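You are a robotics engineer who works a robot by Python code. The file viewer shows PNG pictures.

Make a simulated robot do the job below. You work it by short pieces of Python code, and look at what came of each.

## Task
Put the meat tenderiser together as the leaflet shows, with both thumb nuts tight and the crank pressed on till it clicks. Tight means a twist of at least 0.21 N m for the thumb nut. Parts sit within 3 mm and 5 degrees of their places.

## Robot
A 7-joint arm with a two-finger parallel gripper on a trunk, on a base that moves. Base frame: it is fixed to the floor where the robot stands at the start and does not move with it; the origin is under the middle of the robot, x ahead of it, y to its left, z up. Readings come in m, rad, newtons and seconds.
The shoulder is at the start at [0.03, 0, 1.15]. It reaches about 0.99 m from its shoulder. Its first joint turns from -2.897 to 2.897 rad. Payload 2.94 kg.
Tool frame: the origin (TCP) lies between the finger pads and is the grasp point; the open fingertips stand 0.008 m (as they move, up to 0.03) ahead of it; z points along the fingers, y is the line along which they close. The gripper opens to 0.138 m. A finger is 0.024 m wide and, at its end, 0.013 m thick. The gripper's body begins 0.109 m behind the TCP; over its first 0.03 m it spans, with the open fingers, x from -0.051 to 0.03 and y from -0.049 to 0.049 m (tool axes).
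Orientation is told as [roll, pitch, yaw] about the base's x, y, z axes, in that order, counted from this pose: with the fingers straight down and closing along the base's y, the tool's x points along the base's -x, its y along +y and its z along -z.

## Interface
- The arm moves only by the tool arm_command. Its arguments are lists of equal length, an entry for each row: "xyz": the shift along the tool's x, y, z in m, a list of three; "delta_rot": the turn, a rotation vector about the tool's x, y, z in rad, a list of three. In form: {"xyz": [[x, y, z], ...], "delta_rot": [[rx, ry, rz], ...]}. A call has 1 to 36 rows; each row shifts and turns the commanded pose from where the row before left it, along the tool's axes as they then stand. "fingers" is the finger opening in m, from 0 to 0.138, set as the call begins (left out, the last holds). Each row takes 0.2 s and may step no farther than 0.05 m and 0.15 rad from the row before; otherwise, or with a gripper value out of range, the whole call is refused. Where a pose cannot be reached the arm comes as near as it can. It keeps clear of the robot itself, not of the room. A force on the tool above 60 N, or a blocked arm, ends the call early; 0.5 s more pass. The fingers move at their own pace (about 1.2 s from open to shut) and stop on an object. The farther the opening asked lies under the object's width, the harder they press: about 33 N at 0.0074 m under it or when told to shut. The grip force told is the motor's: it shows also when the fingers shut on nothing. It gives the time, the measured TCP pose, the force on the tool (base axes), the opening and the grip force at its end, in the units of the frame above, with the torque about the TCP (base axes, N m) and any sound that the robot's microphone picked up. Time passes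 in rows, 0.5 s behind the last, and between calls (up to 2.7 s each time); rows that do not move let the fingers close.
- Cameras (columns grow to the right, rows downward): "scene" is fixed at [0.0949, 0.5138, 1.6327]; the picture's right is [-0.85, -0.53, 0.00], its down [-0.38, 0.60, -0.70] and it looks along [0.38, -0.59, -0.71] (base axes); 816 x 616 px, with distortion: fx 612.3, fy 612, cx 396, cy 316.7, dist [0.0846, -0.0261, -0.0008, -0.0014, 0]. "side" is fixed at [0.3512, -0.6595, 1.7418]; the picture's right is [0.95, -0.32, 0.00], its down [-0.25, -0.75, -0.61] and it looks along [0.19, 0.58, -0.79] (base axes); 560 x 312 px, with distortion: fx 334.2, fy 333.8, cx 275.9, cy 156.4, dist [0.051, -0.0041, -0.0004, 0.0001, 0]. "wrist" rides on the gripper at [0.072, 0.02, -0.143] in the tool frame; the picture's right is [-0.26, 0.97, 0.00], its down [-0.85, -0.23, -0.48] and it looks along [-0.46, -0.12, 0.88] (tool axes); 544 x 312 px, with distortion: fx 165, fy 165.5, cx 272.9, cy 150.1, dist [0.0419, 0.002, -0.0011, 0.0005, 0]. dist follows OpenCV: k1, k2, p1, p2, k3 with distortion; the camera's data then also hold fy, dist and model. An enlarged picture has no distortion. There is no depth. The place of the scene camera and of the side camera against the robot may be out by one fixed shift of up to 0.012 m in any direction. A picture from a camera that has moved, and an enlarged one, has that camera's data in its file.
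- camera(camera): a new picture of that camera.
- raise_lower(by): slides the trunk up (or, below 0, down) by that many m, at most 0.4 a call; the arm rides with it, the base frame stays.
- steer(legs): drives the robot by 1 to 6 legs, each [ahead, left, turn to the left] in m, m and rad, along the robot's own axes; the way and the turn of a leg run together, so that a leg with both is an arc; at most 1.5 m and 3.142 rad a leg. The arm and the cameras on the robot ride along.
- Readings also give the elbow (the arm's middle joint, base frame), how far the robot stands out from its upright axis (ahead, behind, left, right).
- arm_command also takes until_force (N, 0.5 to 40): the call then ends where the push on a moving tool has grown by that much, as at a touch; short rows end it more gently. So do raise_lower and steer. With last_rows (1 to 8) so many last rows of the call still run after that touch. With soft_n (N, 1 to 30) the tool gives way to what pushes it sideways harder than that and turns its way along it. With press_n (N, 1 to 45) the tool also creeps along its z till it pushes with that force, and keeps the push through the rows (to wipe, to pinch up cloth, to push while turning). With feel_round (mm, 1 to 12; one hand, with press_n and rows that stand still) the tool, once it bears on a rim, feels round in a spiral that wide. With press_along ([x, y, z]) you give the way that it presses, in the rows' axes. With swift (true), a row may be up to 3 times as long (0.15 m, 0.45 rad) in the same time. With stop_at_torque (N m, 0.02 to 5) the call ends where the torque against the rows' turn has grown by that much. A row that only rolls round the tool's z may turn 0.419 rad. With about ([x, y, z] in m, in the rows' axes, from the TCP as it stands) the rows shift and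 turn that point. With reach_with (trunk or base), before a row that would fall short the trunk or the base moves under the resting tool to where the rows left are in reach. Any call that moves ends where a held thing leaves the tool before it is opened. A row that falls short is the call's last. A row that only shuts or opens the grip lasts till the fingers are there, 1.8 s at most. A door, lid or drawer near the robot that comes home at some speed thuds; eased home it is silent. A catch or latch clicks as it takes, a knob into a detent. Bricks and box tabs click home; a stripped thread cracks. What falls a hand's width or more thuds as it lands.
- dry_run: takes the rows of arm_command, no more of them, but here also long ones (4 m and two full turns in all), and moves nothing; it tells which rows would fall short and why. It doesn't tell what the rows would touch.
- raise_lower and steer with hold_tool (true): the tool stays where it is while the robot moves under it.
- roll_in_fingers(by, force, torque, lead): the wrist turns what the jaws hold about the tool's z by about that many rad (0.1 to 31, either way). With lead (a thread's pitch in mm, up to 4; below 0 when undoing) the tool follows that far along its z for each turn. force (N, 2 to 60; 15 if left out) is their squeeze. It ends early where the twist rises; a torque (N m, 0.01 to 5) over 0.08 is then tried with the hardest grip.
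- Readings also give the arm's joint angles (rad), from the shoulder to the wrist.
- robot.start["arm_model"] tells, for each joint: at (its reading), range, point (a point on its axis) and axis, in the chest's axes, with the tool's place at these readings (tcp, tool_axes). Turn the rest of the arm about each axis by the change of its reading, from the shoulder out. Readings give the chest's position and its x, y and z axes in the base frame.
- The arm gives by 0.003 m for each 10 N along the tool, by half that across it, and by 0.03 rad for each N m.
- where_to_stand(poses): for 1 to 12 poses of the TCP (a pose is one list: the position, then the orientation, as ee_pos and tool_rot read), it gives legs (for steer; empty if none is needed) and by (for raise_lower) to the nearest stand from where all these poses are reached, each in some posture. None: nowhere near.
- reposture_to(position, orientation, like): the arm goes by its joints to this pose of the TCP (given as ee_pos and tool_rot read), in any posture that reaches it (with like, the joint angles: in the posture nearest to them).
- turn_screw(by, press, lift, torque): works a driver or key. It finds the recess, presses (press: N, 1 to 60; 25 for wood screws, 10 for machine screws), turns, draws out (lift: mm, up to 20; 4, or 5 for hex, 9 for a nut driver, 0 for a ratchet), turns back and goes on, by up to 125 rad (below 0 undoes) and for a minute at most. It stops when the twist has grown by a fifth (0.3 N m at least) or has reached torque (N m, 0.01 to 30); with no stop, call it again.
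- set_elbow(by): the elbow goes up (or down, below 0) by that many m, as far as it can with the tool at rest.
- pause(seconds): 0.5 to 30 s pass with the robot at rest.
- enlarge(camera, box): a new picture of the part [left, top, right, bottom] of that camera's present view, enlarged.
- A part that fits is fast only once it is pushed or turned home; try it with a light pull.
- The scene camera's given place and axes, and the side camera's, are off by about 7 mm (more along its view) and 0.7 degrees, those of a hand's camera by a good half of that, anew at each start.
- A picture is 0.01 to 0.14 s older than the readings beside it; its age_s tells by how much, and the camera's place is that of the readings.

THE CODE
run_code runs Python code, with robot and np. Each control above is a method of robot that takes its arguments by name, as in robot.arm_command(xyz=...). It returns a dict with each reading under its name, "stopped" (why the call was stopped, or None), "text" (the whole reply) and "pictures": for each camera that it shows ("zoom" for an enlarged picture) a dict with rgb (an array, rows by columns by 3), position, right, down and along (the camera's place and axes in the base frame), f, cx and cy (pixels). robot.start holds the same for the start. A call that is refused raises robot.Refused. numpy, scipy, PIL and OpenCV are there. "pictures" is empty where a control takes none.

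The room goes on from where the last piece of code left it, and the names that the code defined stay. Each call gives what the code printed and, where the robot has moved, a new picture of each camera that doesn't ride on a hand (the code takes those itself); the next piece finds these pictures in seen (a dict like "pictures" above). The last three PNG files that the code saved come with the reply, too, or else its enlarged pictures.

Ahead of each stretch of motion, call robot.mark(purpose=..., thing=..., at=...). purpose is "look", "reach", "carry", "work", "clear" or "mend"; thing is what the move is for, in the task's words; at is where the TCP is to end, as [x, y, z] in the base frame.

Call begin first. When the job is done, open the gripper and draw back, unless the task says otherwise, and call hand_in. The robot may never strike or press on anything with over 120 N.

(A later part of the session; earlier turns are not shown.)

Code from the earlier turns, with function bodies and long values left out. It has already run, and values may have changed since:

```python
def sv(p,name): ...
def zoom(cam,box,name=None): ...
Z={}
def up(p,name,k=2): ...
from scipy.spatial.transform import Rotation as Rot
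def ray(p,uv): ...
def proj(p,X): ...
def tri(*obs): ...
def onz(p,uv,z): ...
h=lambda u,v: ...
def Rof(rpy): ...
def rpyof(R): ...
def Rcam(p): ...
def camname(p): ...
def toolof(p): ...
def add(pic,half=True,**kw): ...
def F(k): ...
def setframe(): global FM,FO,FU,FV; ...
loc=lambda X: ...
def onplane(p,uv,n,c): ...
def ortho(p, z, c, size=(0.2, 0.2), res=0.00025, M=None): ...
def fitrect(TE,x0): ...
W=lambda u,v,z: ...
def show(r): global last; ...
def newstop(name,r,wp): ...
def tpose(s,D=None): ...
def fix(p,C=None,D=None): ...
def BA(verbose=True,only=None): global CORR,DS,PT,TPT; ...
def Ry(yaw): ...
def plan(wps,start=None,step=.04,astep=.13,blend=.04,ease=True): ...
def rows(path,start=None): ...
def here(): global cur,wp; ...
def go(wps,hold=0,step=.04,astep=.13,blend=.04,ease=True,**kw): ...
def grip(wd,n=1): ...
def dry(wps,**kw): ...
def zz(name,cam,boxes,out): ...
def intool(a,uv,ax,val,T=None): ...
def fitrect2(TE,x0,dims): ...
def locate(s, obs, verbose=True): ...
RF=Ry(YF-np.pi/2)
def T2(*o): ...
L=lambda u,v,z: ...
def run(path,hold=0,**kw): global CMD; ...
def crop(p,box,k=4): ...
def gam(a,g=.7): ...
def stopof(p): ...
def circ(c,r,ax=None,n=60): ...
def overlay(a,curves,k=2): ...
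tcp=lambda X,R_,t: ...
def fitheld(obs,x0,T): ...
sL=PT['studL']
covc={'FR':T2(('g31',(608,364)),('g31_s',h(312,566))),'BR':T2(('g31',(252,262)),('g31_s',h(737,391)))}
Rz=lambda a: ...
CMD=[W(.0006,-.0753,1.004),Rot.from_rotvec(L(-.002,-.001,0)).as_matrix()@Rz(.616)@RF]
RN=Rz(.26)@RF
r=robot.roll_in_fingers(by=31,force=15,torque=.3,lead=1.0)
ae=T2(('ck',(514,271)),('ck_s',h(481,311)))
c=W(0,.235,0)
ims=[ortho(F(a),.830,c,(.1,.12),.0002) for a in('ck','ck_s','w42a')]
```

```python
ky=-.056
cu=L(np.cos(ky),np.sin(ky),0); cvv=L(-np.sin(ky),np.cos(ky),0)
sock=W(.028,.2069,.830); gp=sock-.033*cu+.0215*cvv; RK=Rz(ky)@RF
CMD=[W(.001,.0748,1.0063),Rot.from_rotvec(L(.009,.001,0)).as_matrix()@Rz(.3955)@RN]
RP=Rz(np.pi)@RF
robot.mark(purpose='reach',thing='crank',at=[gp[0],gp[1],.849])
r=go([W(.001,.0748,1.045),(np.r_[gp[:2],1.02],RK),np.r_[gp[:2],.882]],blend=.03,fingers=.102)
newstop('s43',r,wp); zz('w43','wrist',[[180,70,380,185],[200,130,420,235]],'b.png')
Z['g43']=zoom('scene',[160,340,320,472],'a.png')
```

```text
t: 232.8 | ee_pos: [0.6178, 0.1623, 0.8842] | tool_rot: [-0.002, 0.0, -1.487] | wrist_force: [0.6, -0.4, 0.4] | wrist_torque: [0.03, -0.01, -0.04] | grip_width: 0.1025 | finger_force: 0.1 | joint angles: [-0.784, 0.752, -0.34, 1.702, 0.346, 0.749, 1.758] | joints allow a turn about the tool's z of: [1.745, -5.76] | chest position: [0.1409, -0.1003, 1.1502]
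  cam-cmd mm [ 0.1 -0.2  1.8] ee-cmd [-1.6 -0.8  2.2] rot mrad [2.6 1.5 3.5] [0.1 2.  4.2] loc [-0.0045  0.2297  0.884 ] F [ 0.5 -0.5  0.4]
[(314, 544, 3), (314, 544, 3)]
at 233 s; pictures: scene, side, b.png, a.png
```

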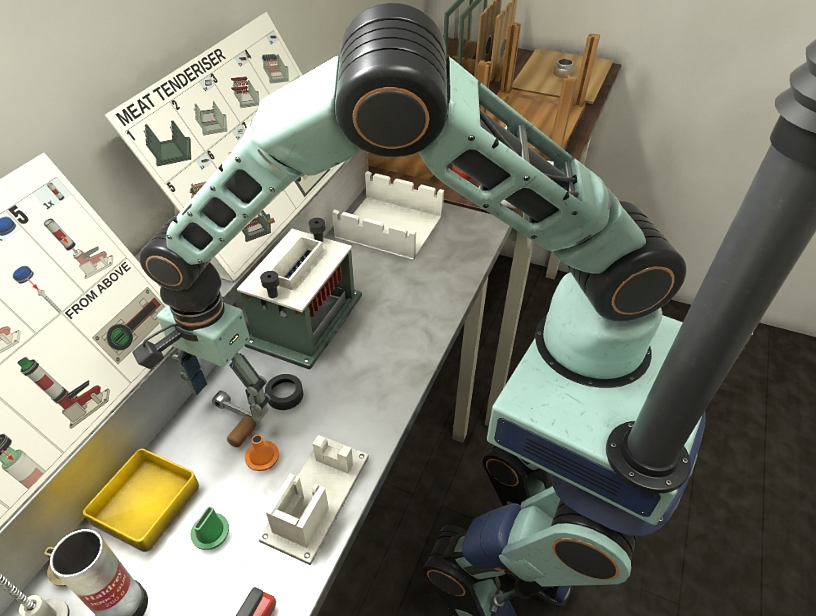

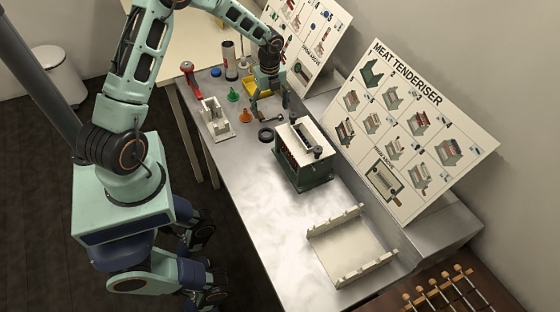

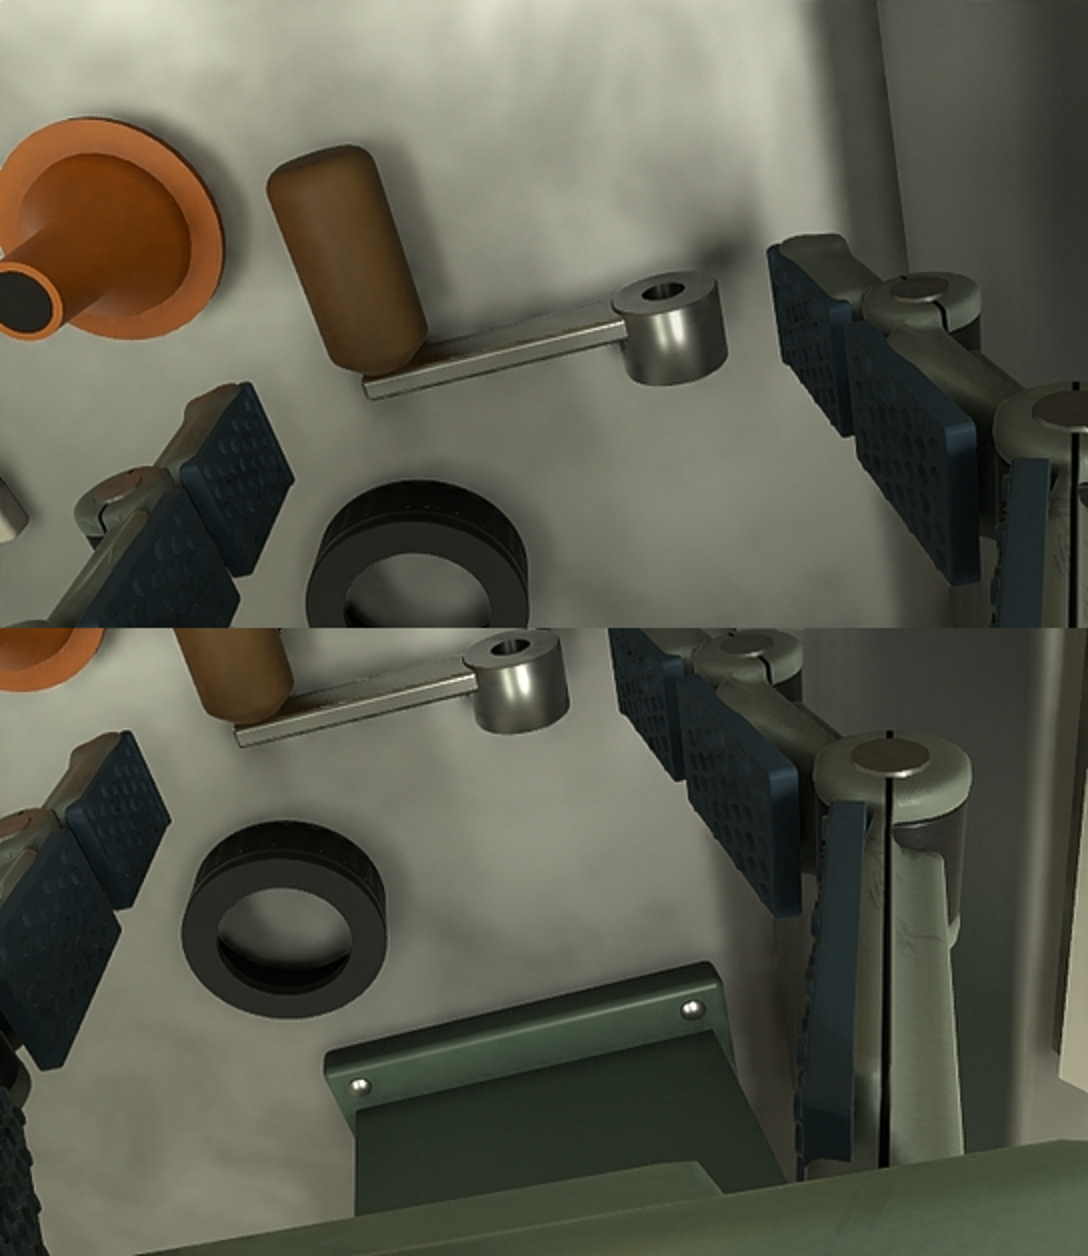

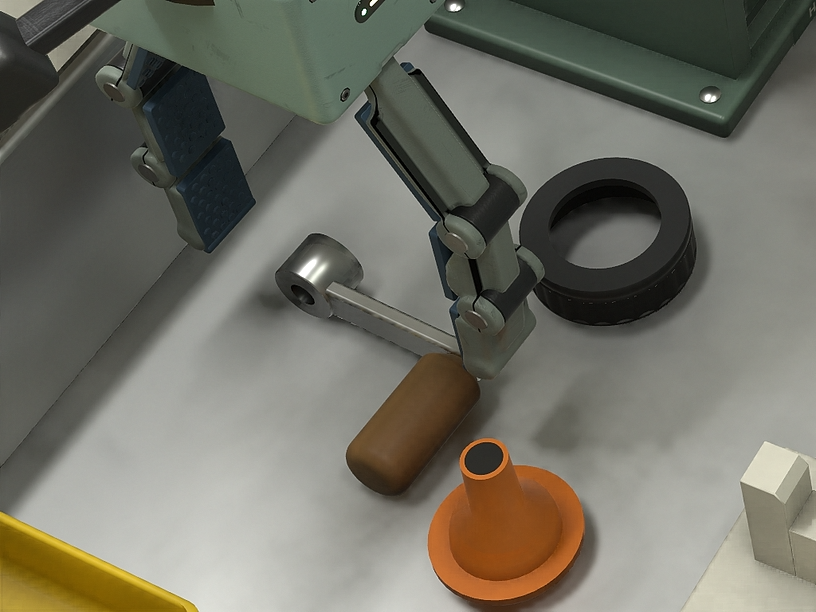

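```python
locate('s43',[('w43a',PT['orange'],h(19,301)),('w43b',PT['scrFL'],h(360,1087-628)),('w43b',PT['scrBL'],h(692,1010-628))])
P_,R_=tpose('s43'); KM=np.c_[cu,cvv,[0,0,1]]; kk=lambda X:(X-sock)@KM
print('tcp',kk(P_))
for nm,uv,z in [('bore',(663,292),.83),('hubBo',(717,283),.83),('hubBi',(728,350),.83),('hF1',(267,190),.8305),('hF2',(330,350),.8305),('hB1',(374,160),.8305),('hB2',(428,332),.8305),('armE',(369,401),.8372),('armH',(626,341),.8372),('armEo',(361,381),.8372),('armHo',(623,318),.8372)]:
    print(nm,kk(onz(F('w43a'),h(*uv),z)))
print(kk(T2(('w43a',h(663,292)),('ck',(284,202)))))
print('leaflet foot',loc(onz(F('g31_s'),h(672,245),.9356)),loc(onz(F('g28_s'),h(678,103),.9356)),loc(onz(F('g28_s'),h(1100,612),.9356)))
T2(('g39',(174,275)),('g39_s',h(826,346)))
```

```text
tool [-0.0043  0.2302  0.884 ] tilt mrad [  1.8   1.6 -51.7] -cmd [-0.6  0.   2. ] res mm [-0.1  0.2 -0.3 -0.3  0.4 -0.1]
tcp [-0.0336  0.0215  0.054 ]
bore [-0.0003  0.0175  0.    ]
hubBo [0.0118 0.0164 0.    ]
hubBi [ 0.0118 -0.0005  0.    ]
hF1 [-0.078   0.062   0.0005]
hF2 [-0.0779  0.0237  0.0005]
hB1 [-0.0539  0.0621  0.0005]
hB2 [-0.0545  0.0221  0.0005]
armE [-0.0715  0.0117  0.0072]
armH [-0.0109  0.0111  0.0072]
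armEo [-0.0716  0.017   0.0072]
armHo [-0.0105  0.0166  0.0072]
[0.0287 0.2245 0.8299] [0.2, 0.2]
[-0.0003  0.0176 -0.0001]
leaflet foot [ 0.0785 -0.0307  0.9356] [0.0907 0.0562 0.9356] [ 0.0974 -0.1795  0.9356]
[0.0884 0.0589 0.9332] [0.1, 0.1]
at 233 s; pictures: none, as the robot has not moved
```

```python
c=CMD[0].copy()
r=go([(c+L(.0003,0,-.0342),Rz(-.002)@CMD[1])],step=.014)
if cur[0][2]>.8462:
    r=grip(.078)
newstop('s44',r,wp); zz('w44','wrist',[[200,85,360,180]],'b.png')
Z['g44']=zoom('scene',[170,360,306,462],'a.png')
Z['g44_s']=zoom('side',[222,90,315,142]); up(Z['g44_s'],'c.png')
```

```text
t: 237.4 | ee_pos: [0.6176, 0.1639, 0.8495] | tool_rot: [-0.003, 0.0, -1.497] | wrist_force: [0.5, -1.1, -0.1] | wrist_torque: [0.03, -0.01, -0.01] | grip_width: 0.1025 | finger_force: 0.0 | joint angles: [-0.768, 0.82, -0.318, 1.698, 0.372, 0.688, 1.747] | joints allow a turn about the tool's z of: [1.745, -5.76] | chest position: [0.1409, -0.1002, 1.1502]
  cam-cmd mm [-0.2  0.1  1.3] ee-cmd [-1.9  0.8  1.7] rot mrad [ 2.7  4.  -2.9] [ 0.2  3.  -3.8] loc [-0.0045  0.2307  0.8493] F [ 0.3 -1.2 -0.1]
t: 238.2 | ee_pos: [0.6177, 0.1638, 0.8498] | tool_rot: [-0.003, 0.0, -1.497] | wrist_force: [0.9, -0.4, 0.7] | mean force: [0.07, 0.23, 0.22] | wrist_torque: [-0.01, 0.03, -0.03] | grip_width: 0.0894 | finger_force: 32.9 | joint angles: [-0.768, 0.82, -0.318, 1.696, 0.372, 0.688, 1.747] | joints allow a turn about the tool's z of: [1.745, -5.76] | chest position: [0.1409, -0.1002, 1.1502]
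  cam-cmd mm [-0.1  0.2  1.7] ee-cmd [-1.8  0.7  2. ] rot mrad [ 3.1  4.1 -3. ] [ 0.2  3.  -3.8] loc [-0.0044  0.2307  0.8496] F [ 0.8 -0.5  0.7]
[(314, 544, 3)]
at 238 s; pictures: scene, side, b.png, a.png, c.png
```

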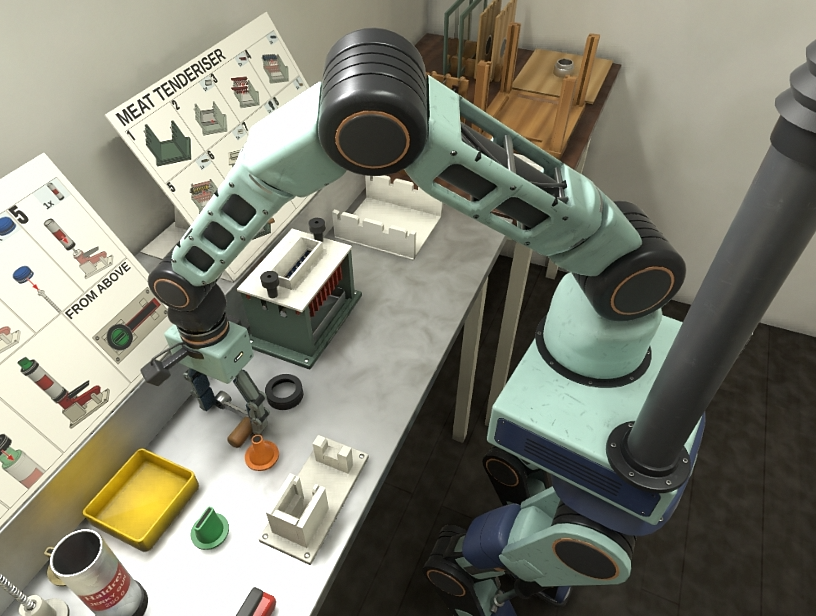

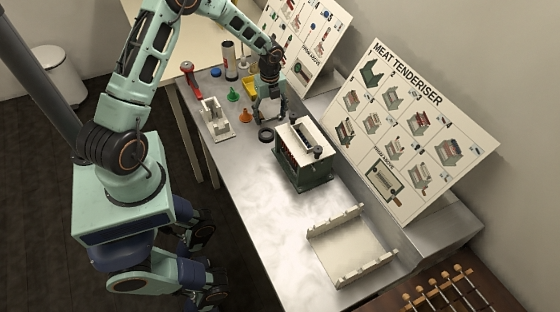

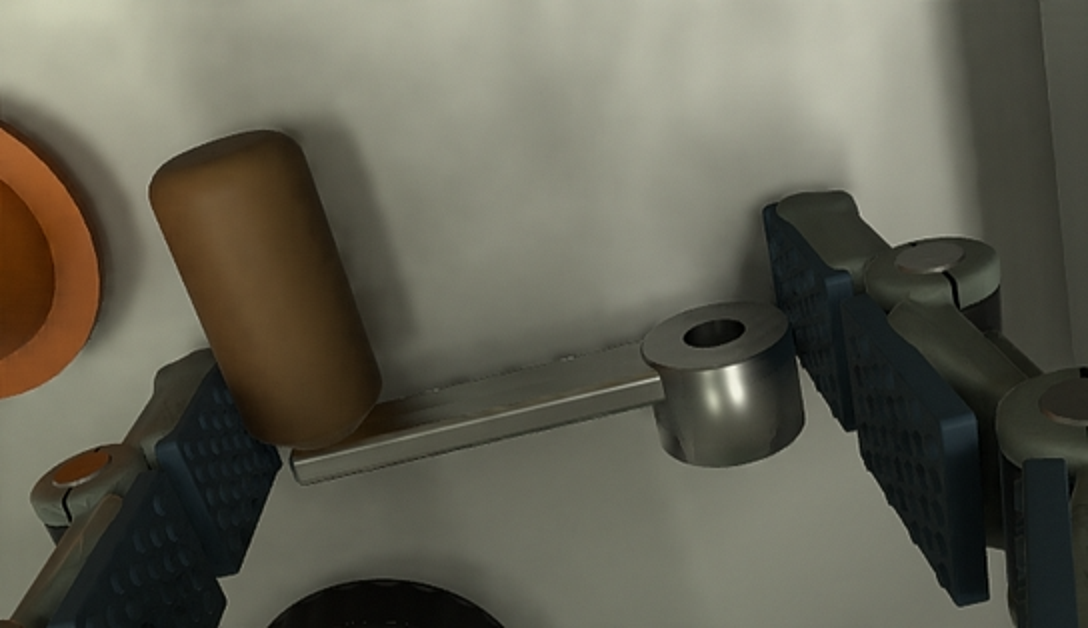

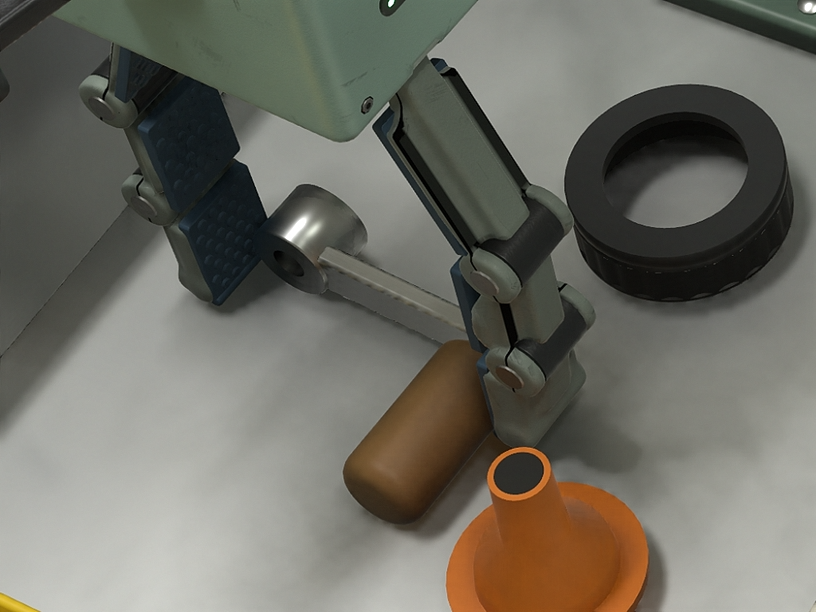

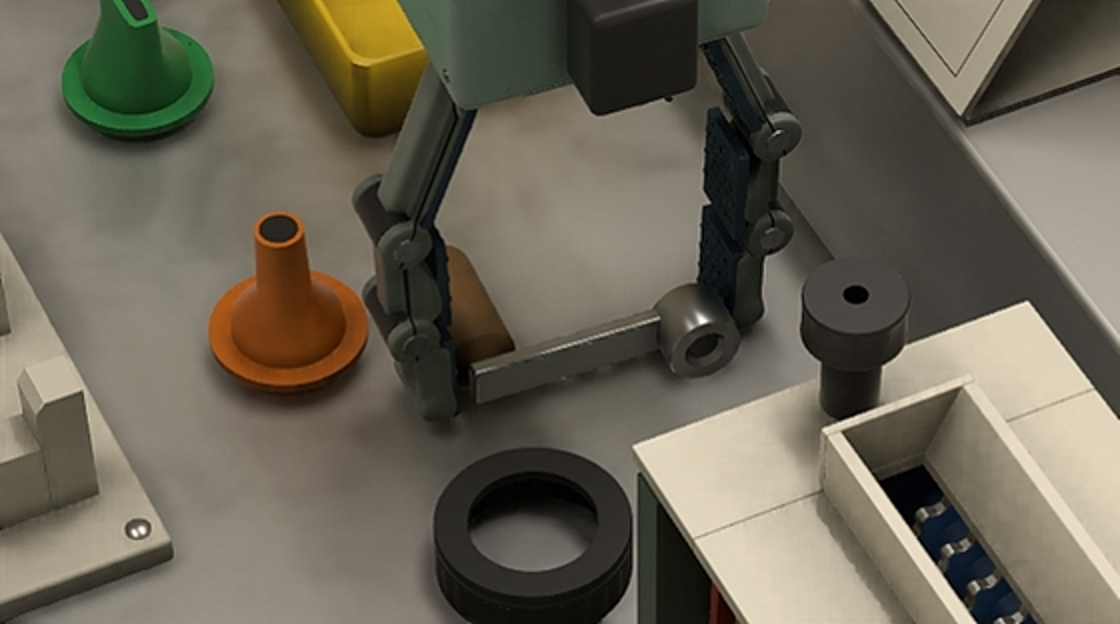

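```python
bo=T2(('w44a',h(714,333)),('g44',(289,262))); so=onz(F('g44_s'),h(705,346),.83); print(loc(so))
P_,R_=tpose('s44'); boT=R_.T@(bo-P_); print('bore',boT,'sock',R_.T@(so-P_))
a=intool('w44a',h(301,486),2,boT[2]-.0072); b=intool('w44a',h(663,401),2,boT[2]-.0072); print(a,b,'yaw in hand',(b[0]-a[0])/(b[1]-a[1]))
skT=boT-[.0178,0,0]
STUB=W(-.0171,-.0988,.918)
hov=tcp(STUB-FV*.007,RP,skT); print(loc(hov))
CMD[1]=Rot.from_rotvec(L(.001,.002,0)).as_matrix()@RK; CMD[0]=CMD[0]+L(-.0007,0,.0012)
pth=[(CMD[0]+[0,0,.05],RK),(W(-.004,.21,1.04),Rz(.8)@RF),(W(.005,.04,1.047),Rz(2.0)@RF),(W(.014,-.135,1.04),RP),(hov,RP)]
dry(pth+[hov+FV*.025],blend=.035,step=.035,astep=.135)
```

```text
[0.0286 0.2232 0.8281] [0.2, 0.2]
[0.0267 0.2086 0.83  ]
bore [-0.0053  0.0326  0.0212] sock [-0.02    0.0317  0.0193]
[-0.0115 -0.0393  0.014 ] [-0.0117  0.022   0.014 ] yaw in hand -0.003090009835914634
[ 0.0155 -0.1289  0.9392]
31 every row is in reach
at 238 s; pictures: scene, side
```

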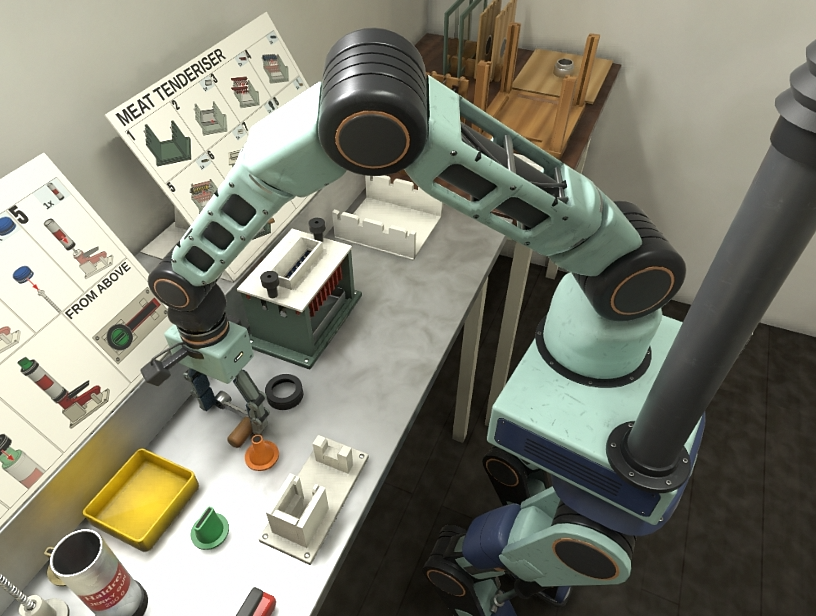

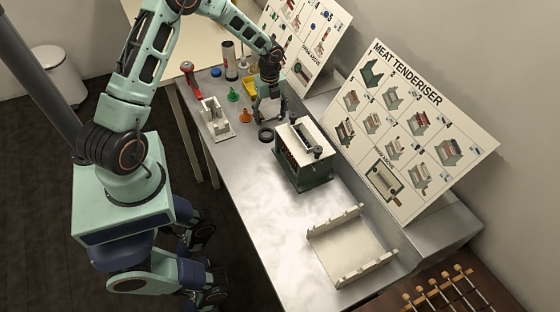

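```python
boT=intool('w44a',h(714,333),2,.0197); skT=boT-[.0178,0,0]; print(skT)
hov=tcp(STUB-FV*.007,RP,skT); pth[-1]=(hov,RP)
robot.mark(purpose='carry',thing='crank',at=(hov+FV*.021).tolist())
r=go(pth,blend=.035,step=.035,astep=.135)
newstop('s45',r,wp); zz('w45','wrist',[[200,85,360,180],[200,130,400,235]],'b.png')
Z['g45']=zoom('scene',[270,185,406,287],'a.png')
Z['g45_s']=zoom('side',[280,140,373,192]); up(Z['g45_s'],'c.png')
```

```text
[-0.0226  0.0325  0.0197]
t: 244.8 | ee_pos: [0.6863, -0.1889, 0.9379] | tool_rot: [0.003, 0.001, 1.707] | wrist_force: [0.4, -0.2, -0.9] | wrist_torque: [0.04, 0.01, 0.01] | grip_width: 0.0894 | finger_force: 32.9 | joint angles: [0.225, 0.637, 0.075, 1.677, -0.065, 0.831, -1.827] | joints allow a turn about the tool's z of: [5.585, -1.92] | chest position: [0.141, -0.1002, 1.1506]
  cam-cmd mm [ 0.2 -3.3 -1.1] ee-cmd [-0.4  0.6  0.2] rot mrad [-5.7  2.1 -3.8] [-1.   3.   0.6] loc [ 0.0153 -0.1297  0.9373] F [ 0.4 -0.3 -0.9]
[(314, 544, 3), (314, 544, 3)]
at 245 s; pictures: scene, side, b.png, a.png, c.png
```

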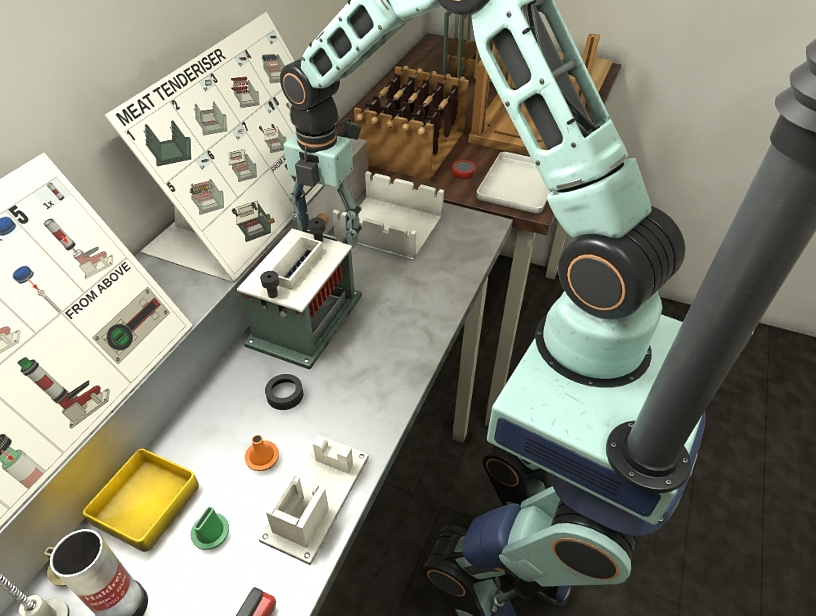

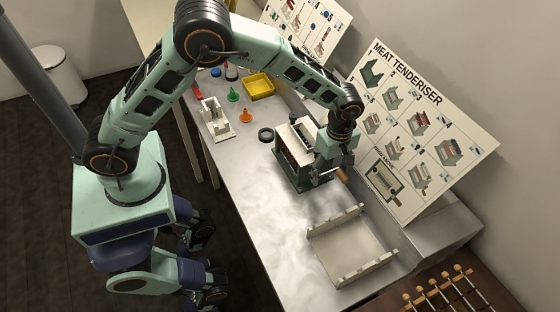

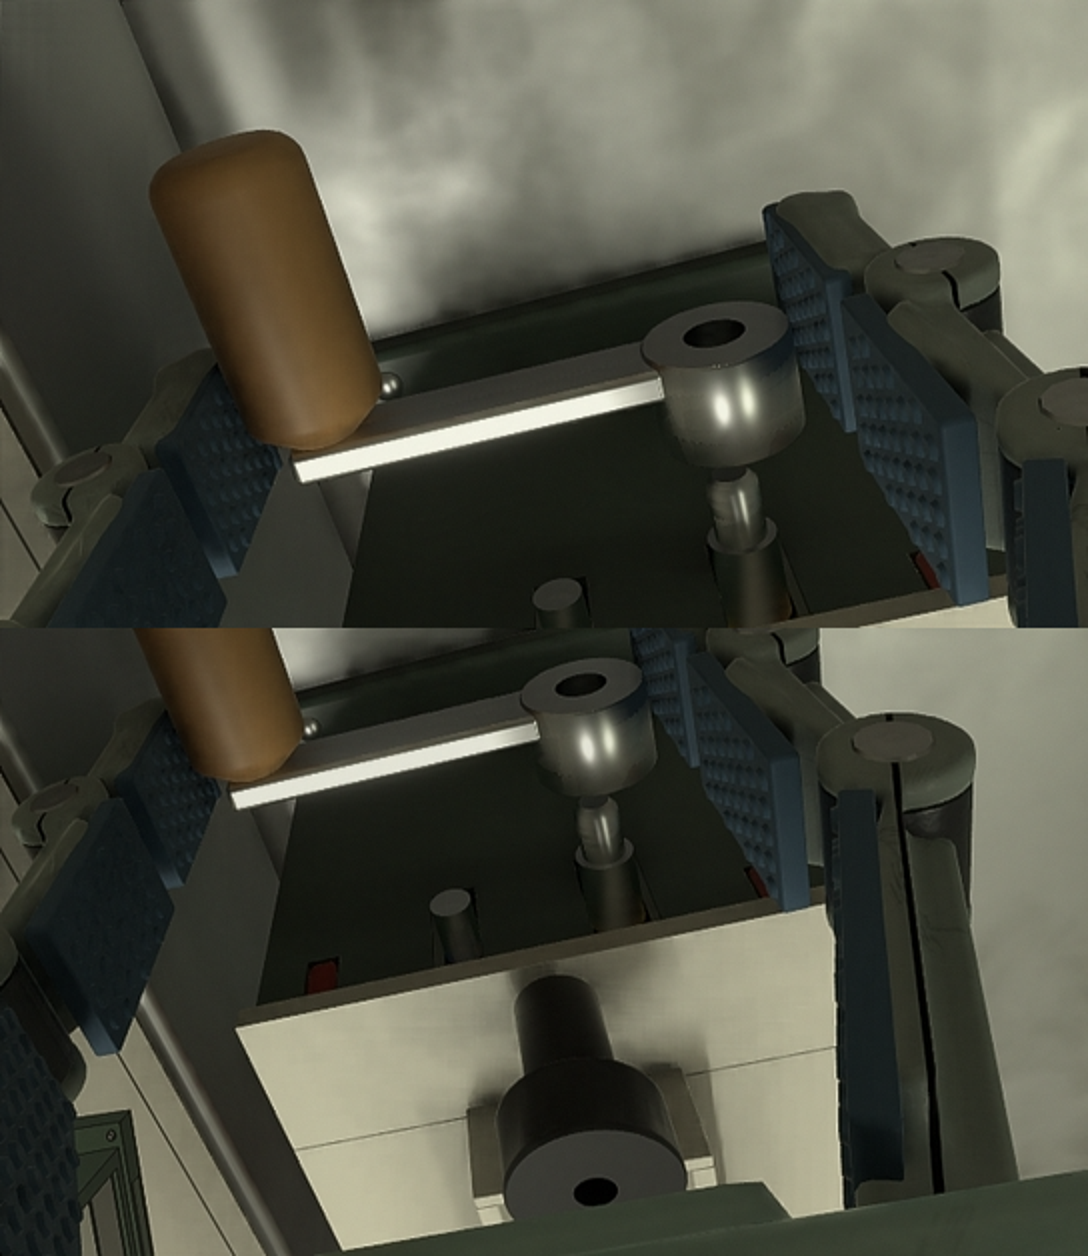

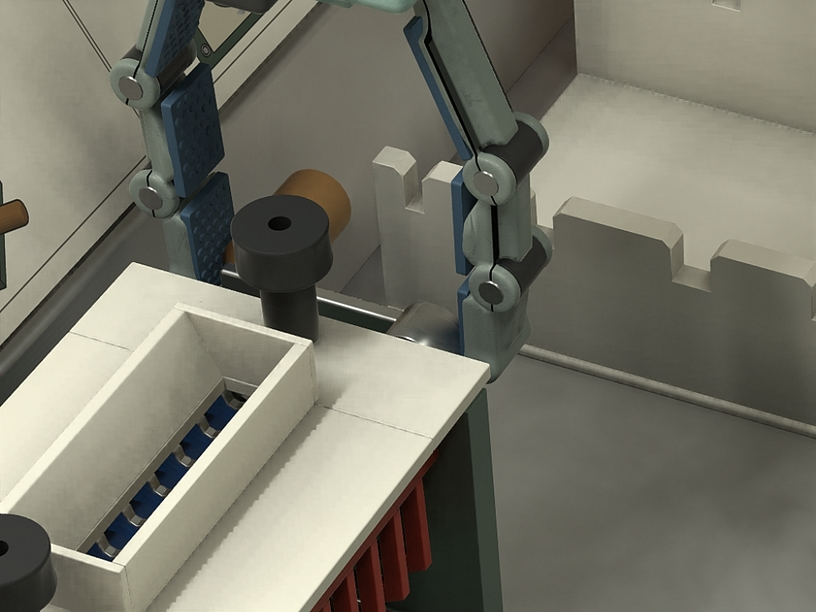

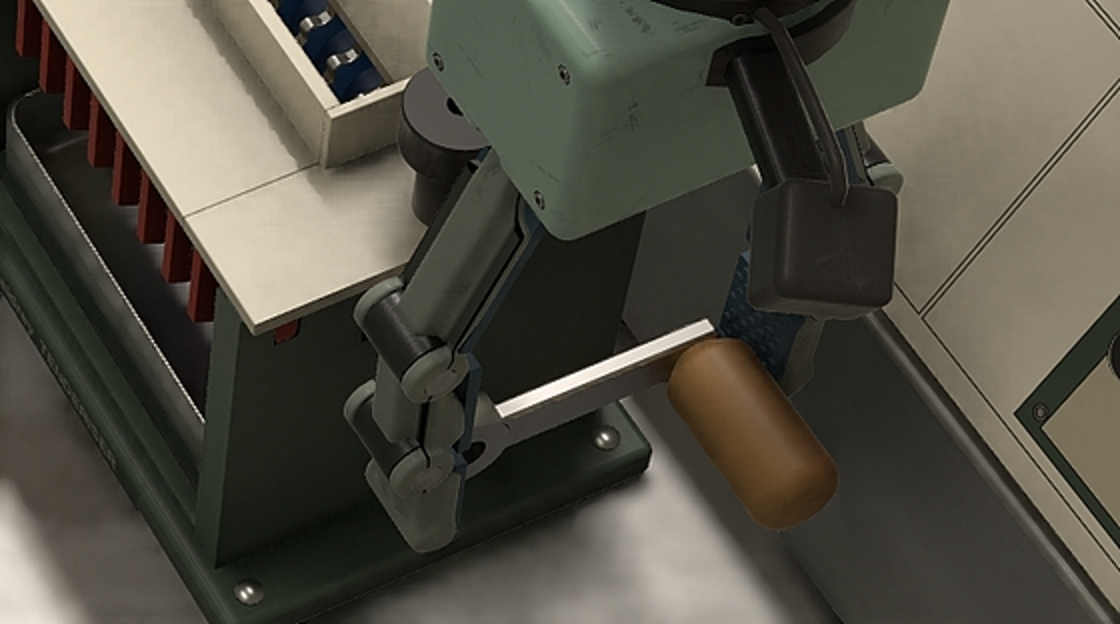

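```python
nR=W(-.0001,-.0751,.9884)
locate('s45',[('w45b',covc['BR'],h(236,1029-628)),('w45b',nR,h(596,1191-628)),('w45a',PT['scrBR'],h(388,386)),('w45b',W(.0496,-.081,.927),h(306,964-628)),('w45b',W(.0424,-.081,.927),h(339,957-628))]*2)
P_,R_=tpose('s45'); print('rot',Rot.from_matrix(R_@RP.T).as_rotvec()@FM)
print('socket',loc(P_+R_@skT),'bore',loc(P_+R_@boT))
for t,uv in [('bs1',(438,62)),('bs2',(564,74)),('bs4',(539,200))]: print(t,proj(F('g45_s'),P_+R_@TPT[t])*2+.5,uv)
print('arm corners'); T2(('w45a',h(301,483)),('g45_s',h(707,319))); T2(('w45a',h(663,400)),('g45_s',h(495,405)))
print('bore'); T2(('w45a',h(714,333)),('g45_s',h(470,452)))
print('shoulder',loc(onz(F('w45a'),h(742,537),.918)),'tip',loc(onz(F('w45a'),h(731,471),.918)),'blue end',loc(onz(F('w45a'),h(557,594),.9175)))
print('shaft dia',np.linalg.norm(onz(F('w45a'),h(707,541),.918)-onz(F('w45a'),h(777,531),.918)))
```

```text
tool [ 0.0134 -0.1301  0.9372] tilt mrad [   3.1    5.7 3139.9] -cmd [-2.  -1.7 -0.5] res mm [-0.1 -0.3  0.   0.4 -0.6  0.2  0.5 -0.1  0.3 -0.1 -0.1 -0.3  0.   0.4 -0.6  0.2  0.5 -0.1  0.3 -0.1]
rot [-0.0037  0.002  -0.0016]
socket [-0.0191 -0.1075  0.9175] bore [-0.0191 -0.1253  0.9176]
bs1 [[455.0945 -63.8201]] (438, 62)
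bs2 [[560.6222  76.6149]] (564, 74)
bs4 [[536.1927 202.297 ]] (539, 200)
arm corners
[ 0.052  -0.12    0.9245] [0.0, 0.0]
[-0.0086 -0.1193  0.9249] [0.2, 0.2]
bore
[-0.0189 -0.126   0.9198] [0.3, 0.3]
shoulder [-0.017  -0.0854  0.918 ] tip [-0.0174 -0.0994  0.918 ] blue end [ 0.0176 -0.0816  0.9175]
shaft dia 0.012347206294407862
at 245 s; pictures: none, as the robot has not moved
```

```python
robot.mark(purpose='work',thing='crank',at=(hov+FV*.021).tolist())
c=CMD[0].copy()
r=go([c+L(.0016,.004,0),c+L(.0016,.019,0)],step=.003,blend=.002,ease=False,until_force=6)
newstop('s46',r,wp); zz('w46','wrist',[[200,85,360,180],[200,130,400,235]],'b.png')
Z['g46_s']=zoom('side',[280,140,373,192]); up(Z['g46_s'],'c.png')
```

```text
t: 246.6 | ee_pos: [0.6857, -0.1721, 0.9381] | tool_rot: [0.003, 0.001, 1.707] | wrist_force: [0.4, 0.4, -0.5] | wrist_torque: [0.0, 0.0, 0.02] | grip_width: 0.0894 | finger_force: 32.5 | joint angles: [0.192, 0.628, 0.079, 1.691, -0.068, 0.824, -1.789] | joints allow a turn about the tool's z of: [5.585, -1.92] | chest position: [0.141, -0.1002, 1.1506]
  cam-cmd mm [ 0.1 -3.5 -1. ] ee-cmd [-0.3 -1.6  0.4] rot mrad [-5.8  1.8 -2. ] [-1.   3.   0.6] loc [ 0.0169 -0.112   0.9374] F [ 0.5  0.3 -0.5]
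[(314, 544, 3), (314, 544, 3)]
at 247 s; pictures: scene, side, b.png, c.png
```

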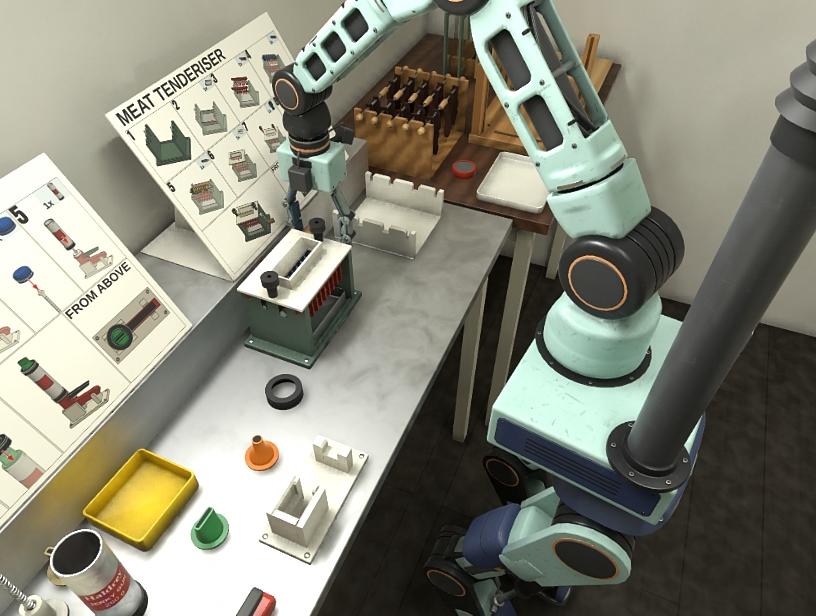

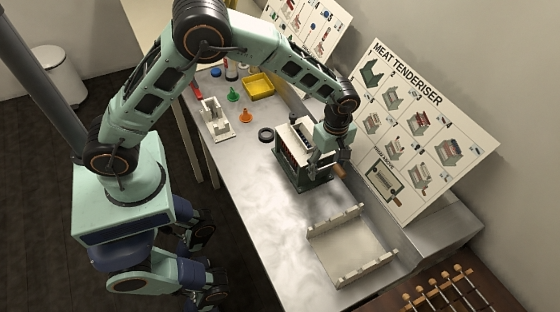

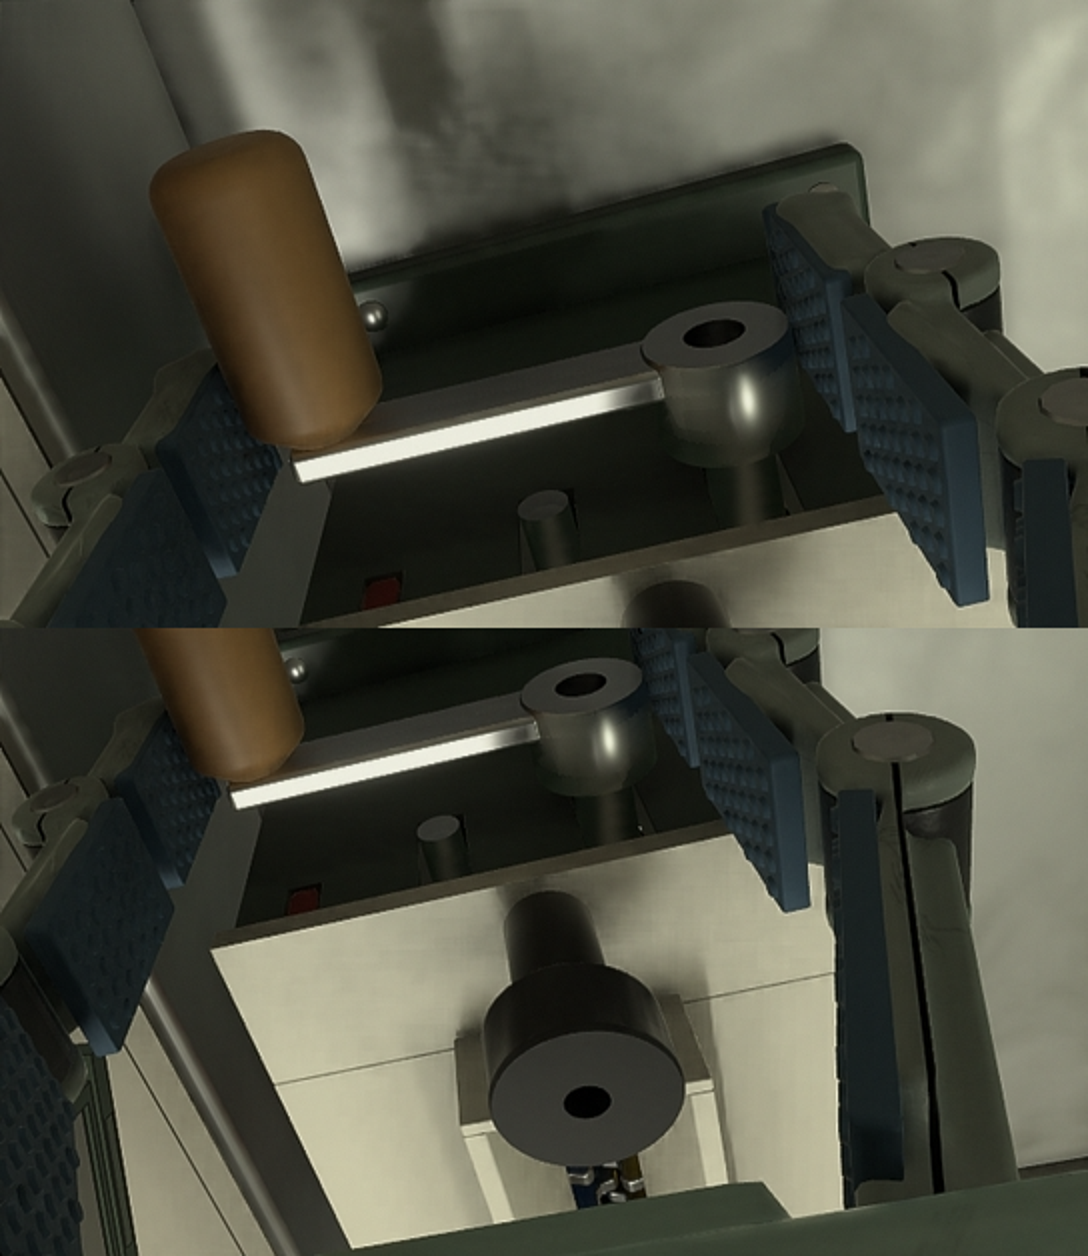

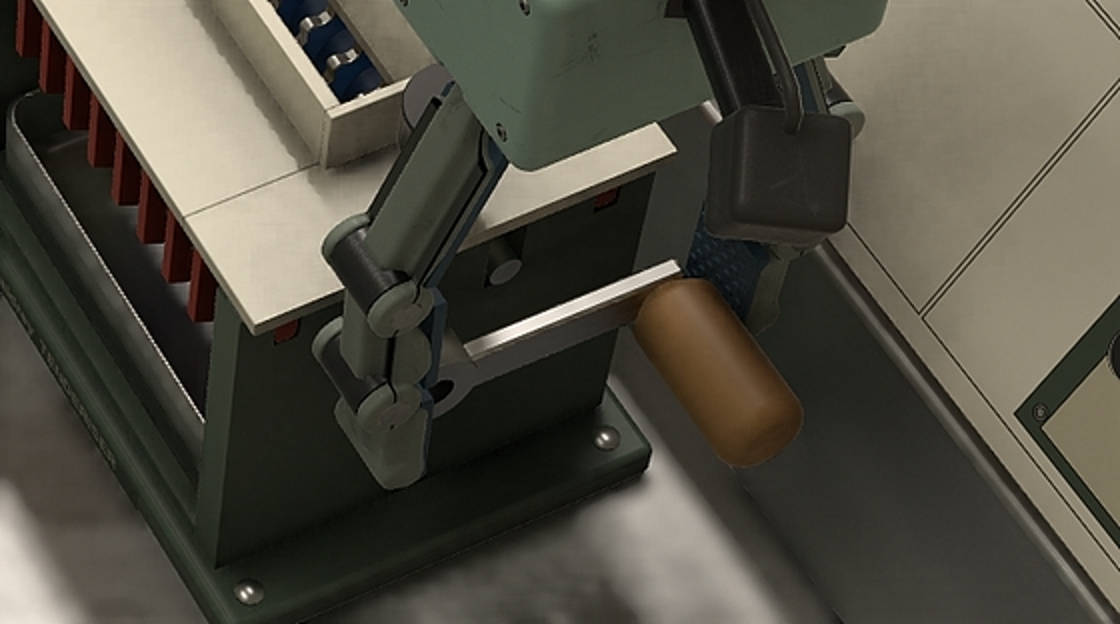

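```python
c=CMD[0].copy()
r=go([c+L(0,.0105,0)],step=.0015,ease=False,until_force=24)
newstop('s47',r,wp); zz('w47','wrist',[[200,85,360,180],[200,130,400,235]],'b.png')
Z['g47_s']=zoom('side',[280,140,373,192]); up(Z['g47_s'],'c.png')
Z['g47']=zoom('scene',[225,205,375,325],'a.png')
```

```text
t: 248.3 | ee_pos: [0.6852, -0.1687, 0.9388] | tool_rot: [0.001, 0.013, 1.715] | wrist_force: [1.4, -15.2, -1.0] | wrist_torque: [-0.18, 0.03, 0.45] | grip_width: 0.0894 | finger_force: 32.9 | joint angles: [0.176, 0.625, 0.075, 1.698, -0.082, 0.817, -1.777] | joints allow a turn about the tool's z of: [5.585, -1.92] | chest position: [0.1414, -0.1029, 1.1511] | heard: snap
  cam-cmd mm [  1.  -11.4  -0.8] ee-cmd [-0.3 -8.7  1.1] rot mrad [-18.7   1.3   8.2] [-13.    0.9   8.6] loc [ 0.0173 -0.109   0.9378] F [ -0.7 -15.2  -1. ]
[(314, 544, 3), (314, 544, 3)]
at 248 s; pictures: scene, side, b.png, c.png, a.png
```

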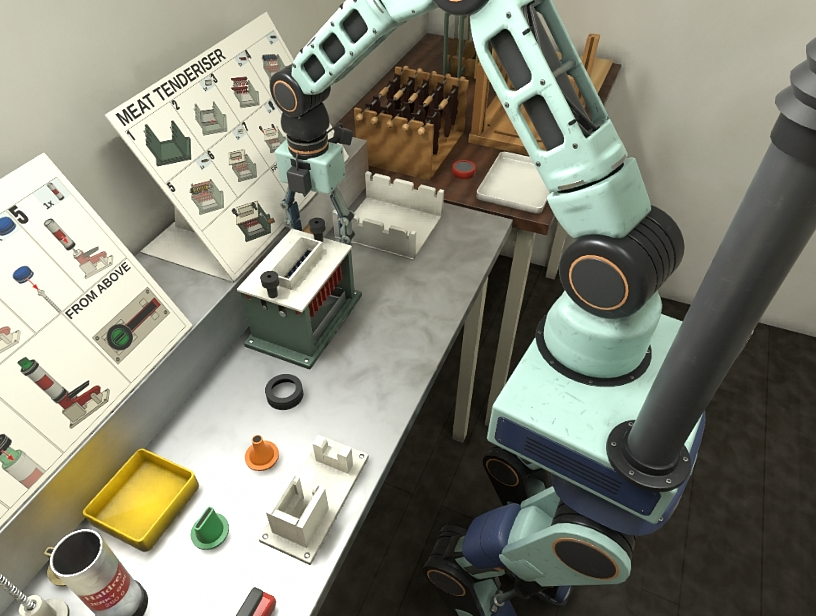

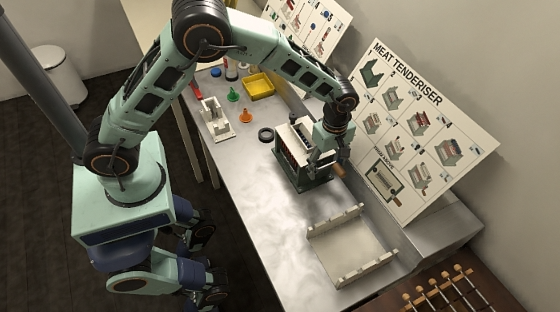

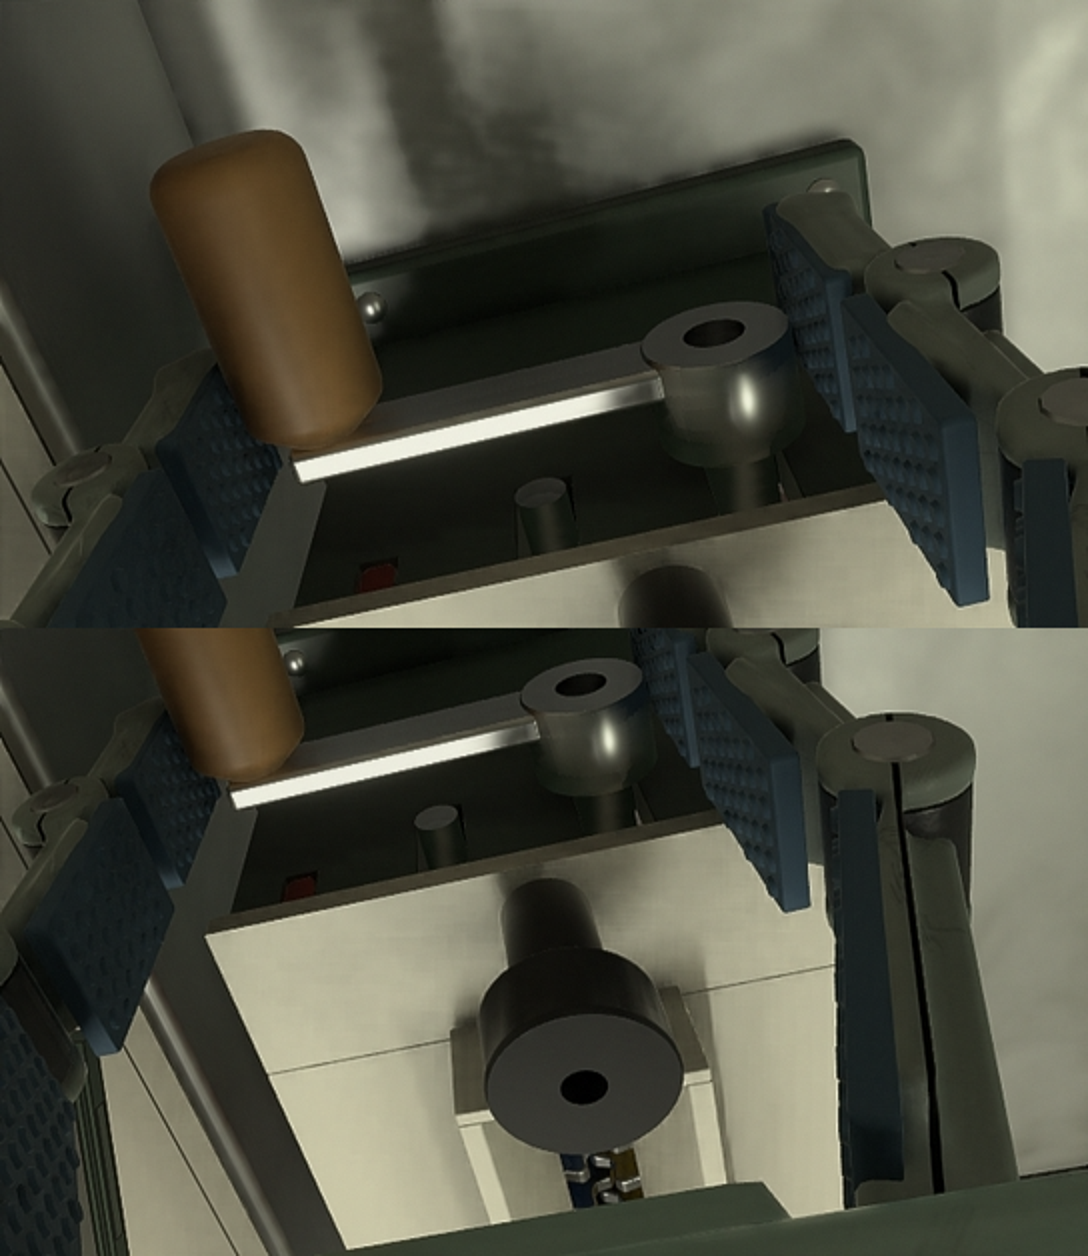

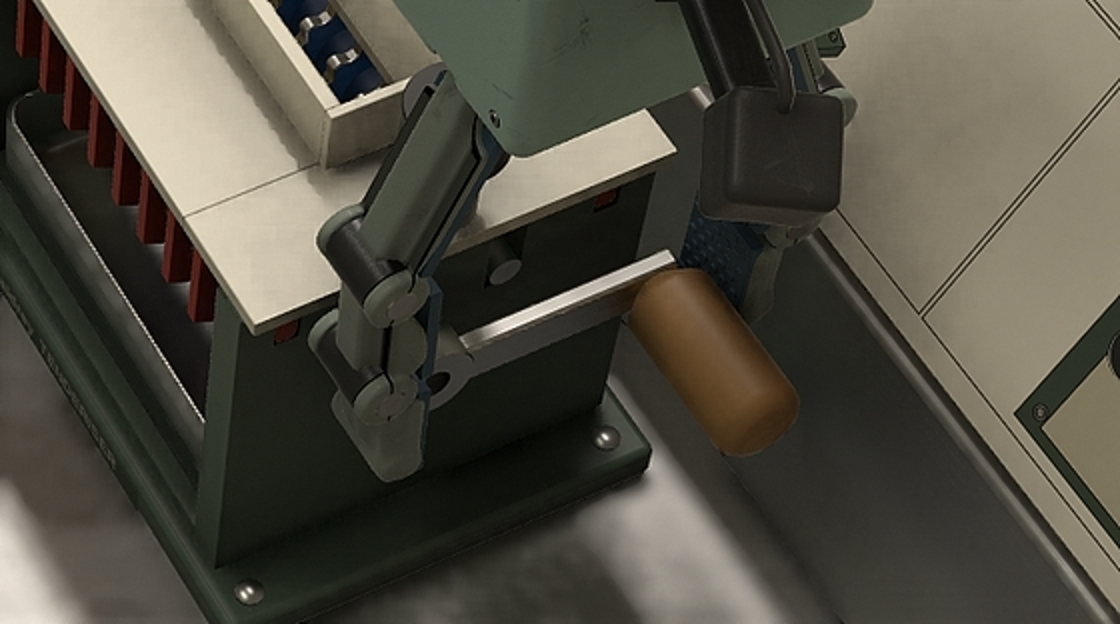

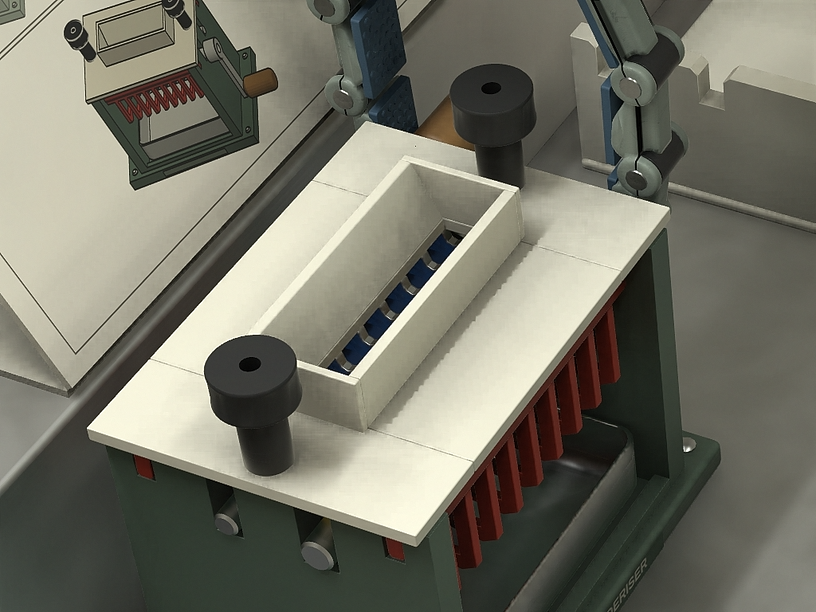

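```python
c=CMD[0].copy()
r=go([c+L(0,-.011,0)],step=.003,ease=False,hold=2)
newstop('s48',r,wp); zz('w48','wrist',[[200,85,360,180],[200,130,400,235]],'b.png')
Z['g48']=zoom('scene',[225,205,375,325],'a.png')
```

```text
t: 249.6 | ee_pos: [0.6839, -0.1697, 0.9375] | tool_rot: [0.001, 0.003, 1.71] | wrist_force: [-0.6, 1.2, 1.0] | mean force: [-0.69, 1.52, -0.41] | wrist_torque: [-0.06, 0.06, 0.16] | grip_width: 0.0894 | finger_force: 33.0 | joint angles: [0.19, 0.628, 0.082, 1.693, -0.072, 0.824, -1.787] | joints allow a turn about the tool's z of: [5.585, -1.92] | chest position: [0.1426, -0.1002, 1.151]
  cam-cmd mm [ 1.   0.6 -0.7] ee-cmd [-1.7  1.5 -0.2] rot mrad [-5.8  2.3  1.7] [-3.   1.   3.6] loc [ 0.0166 -0.1089  0.9373] F [-0.4  1.3  1. ]
[(314, 544, 3), (314, 544, 3)]
at 250 s; pictures: scene, side, b.png, a.png
```

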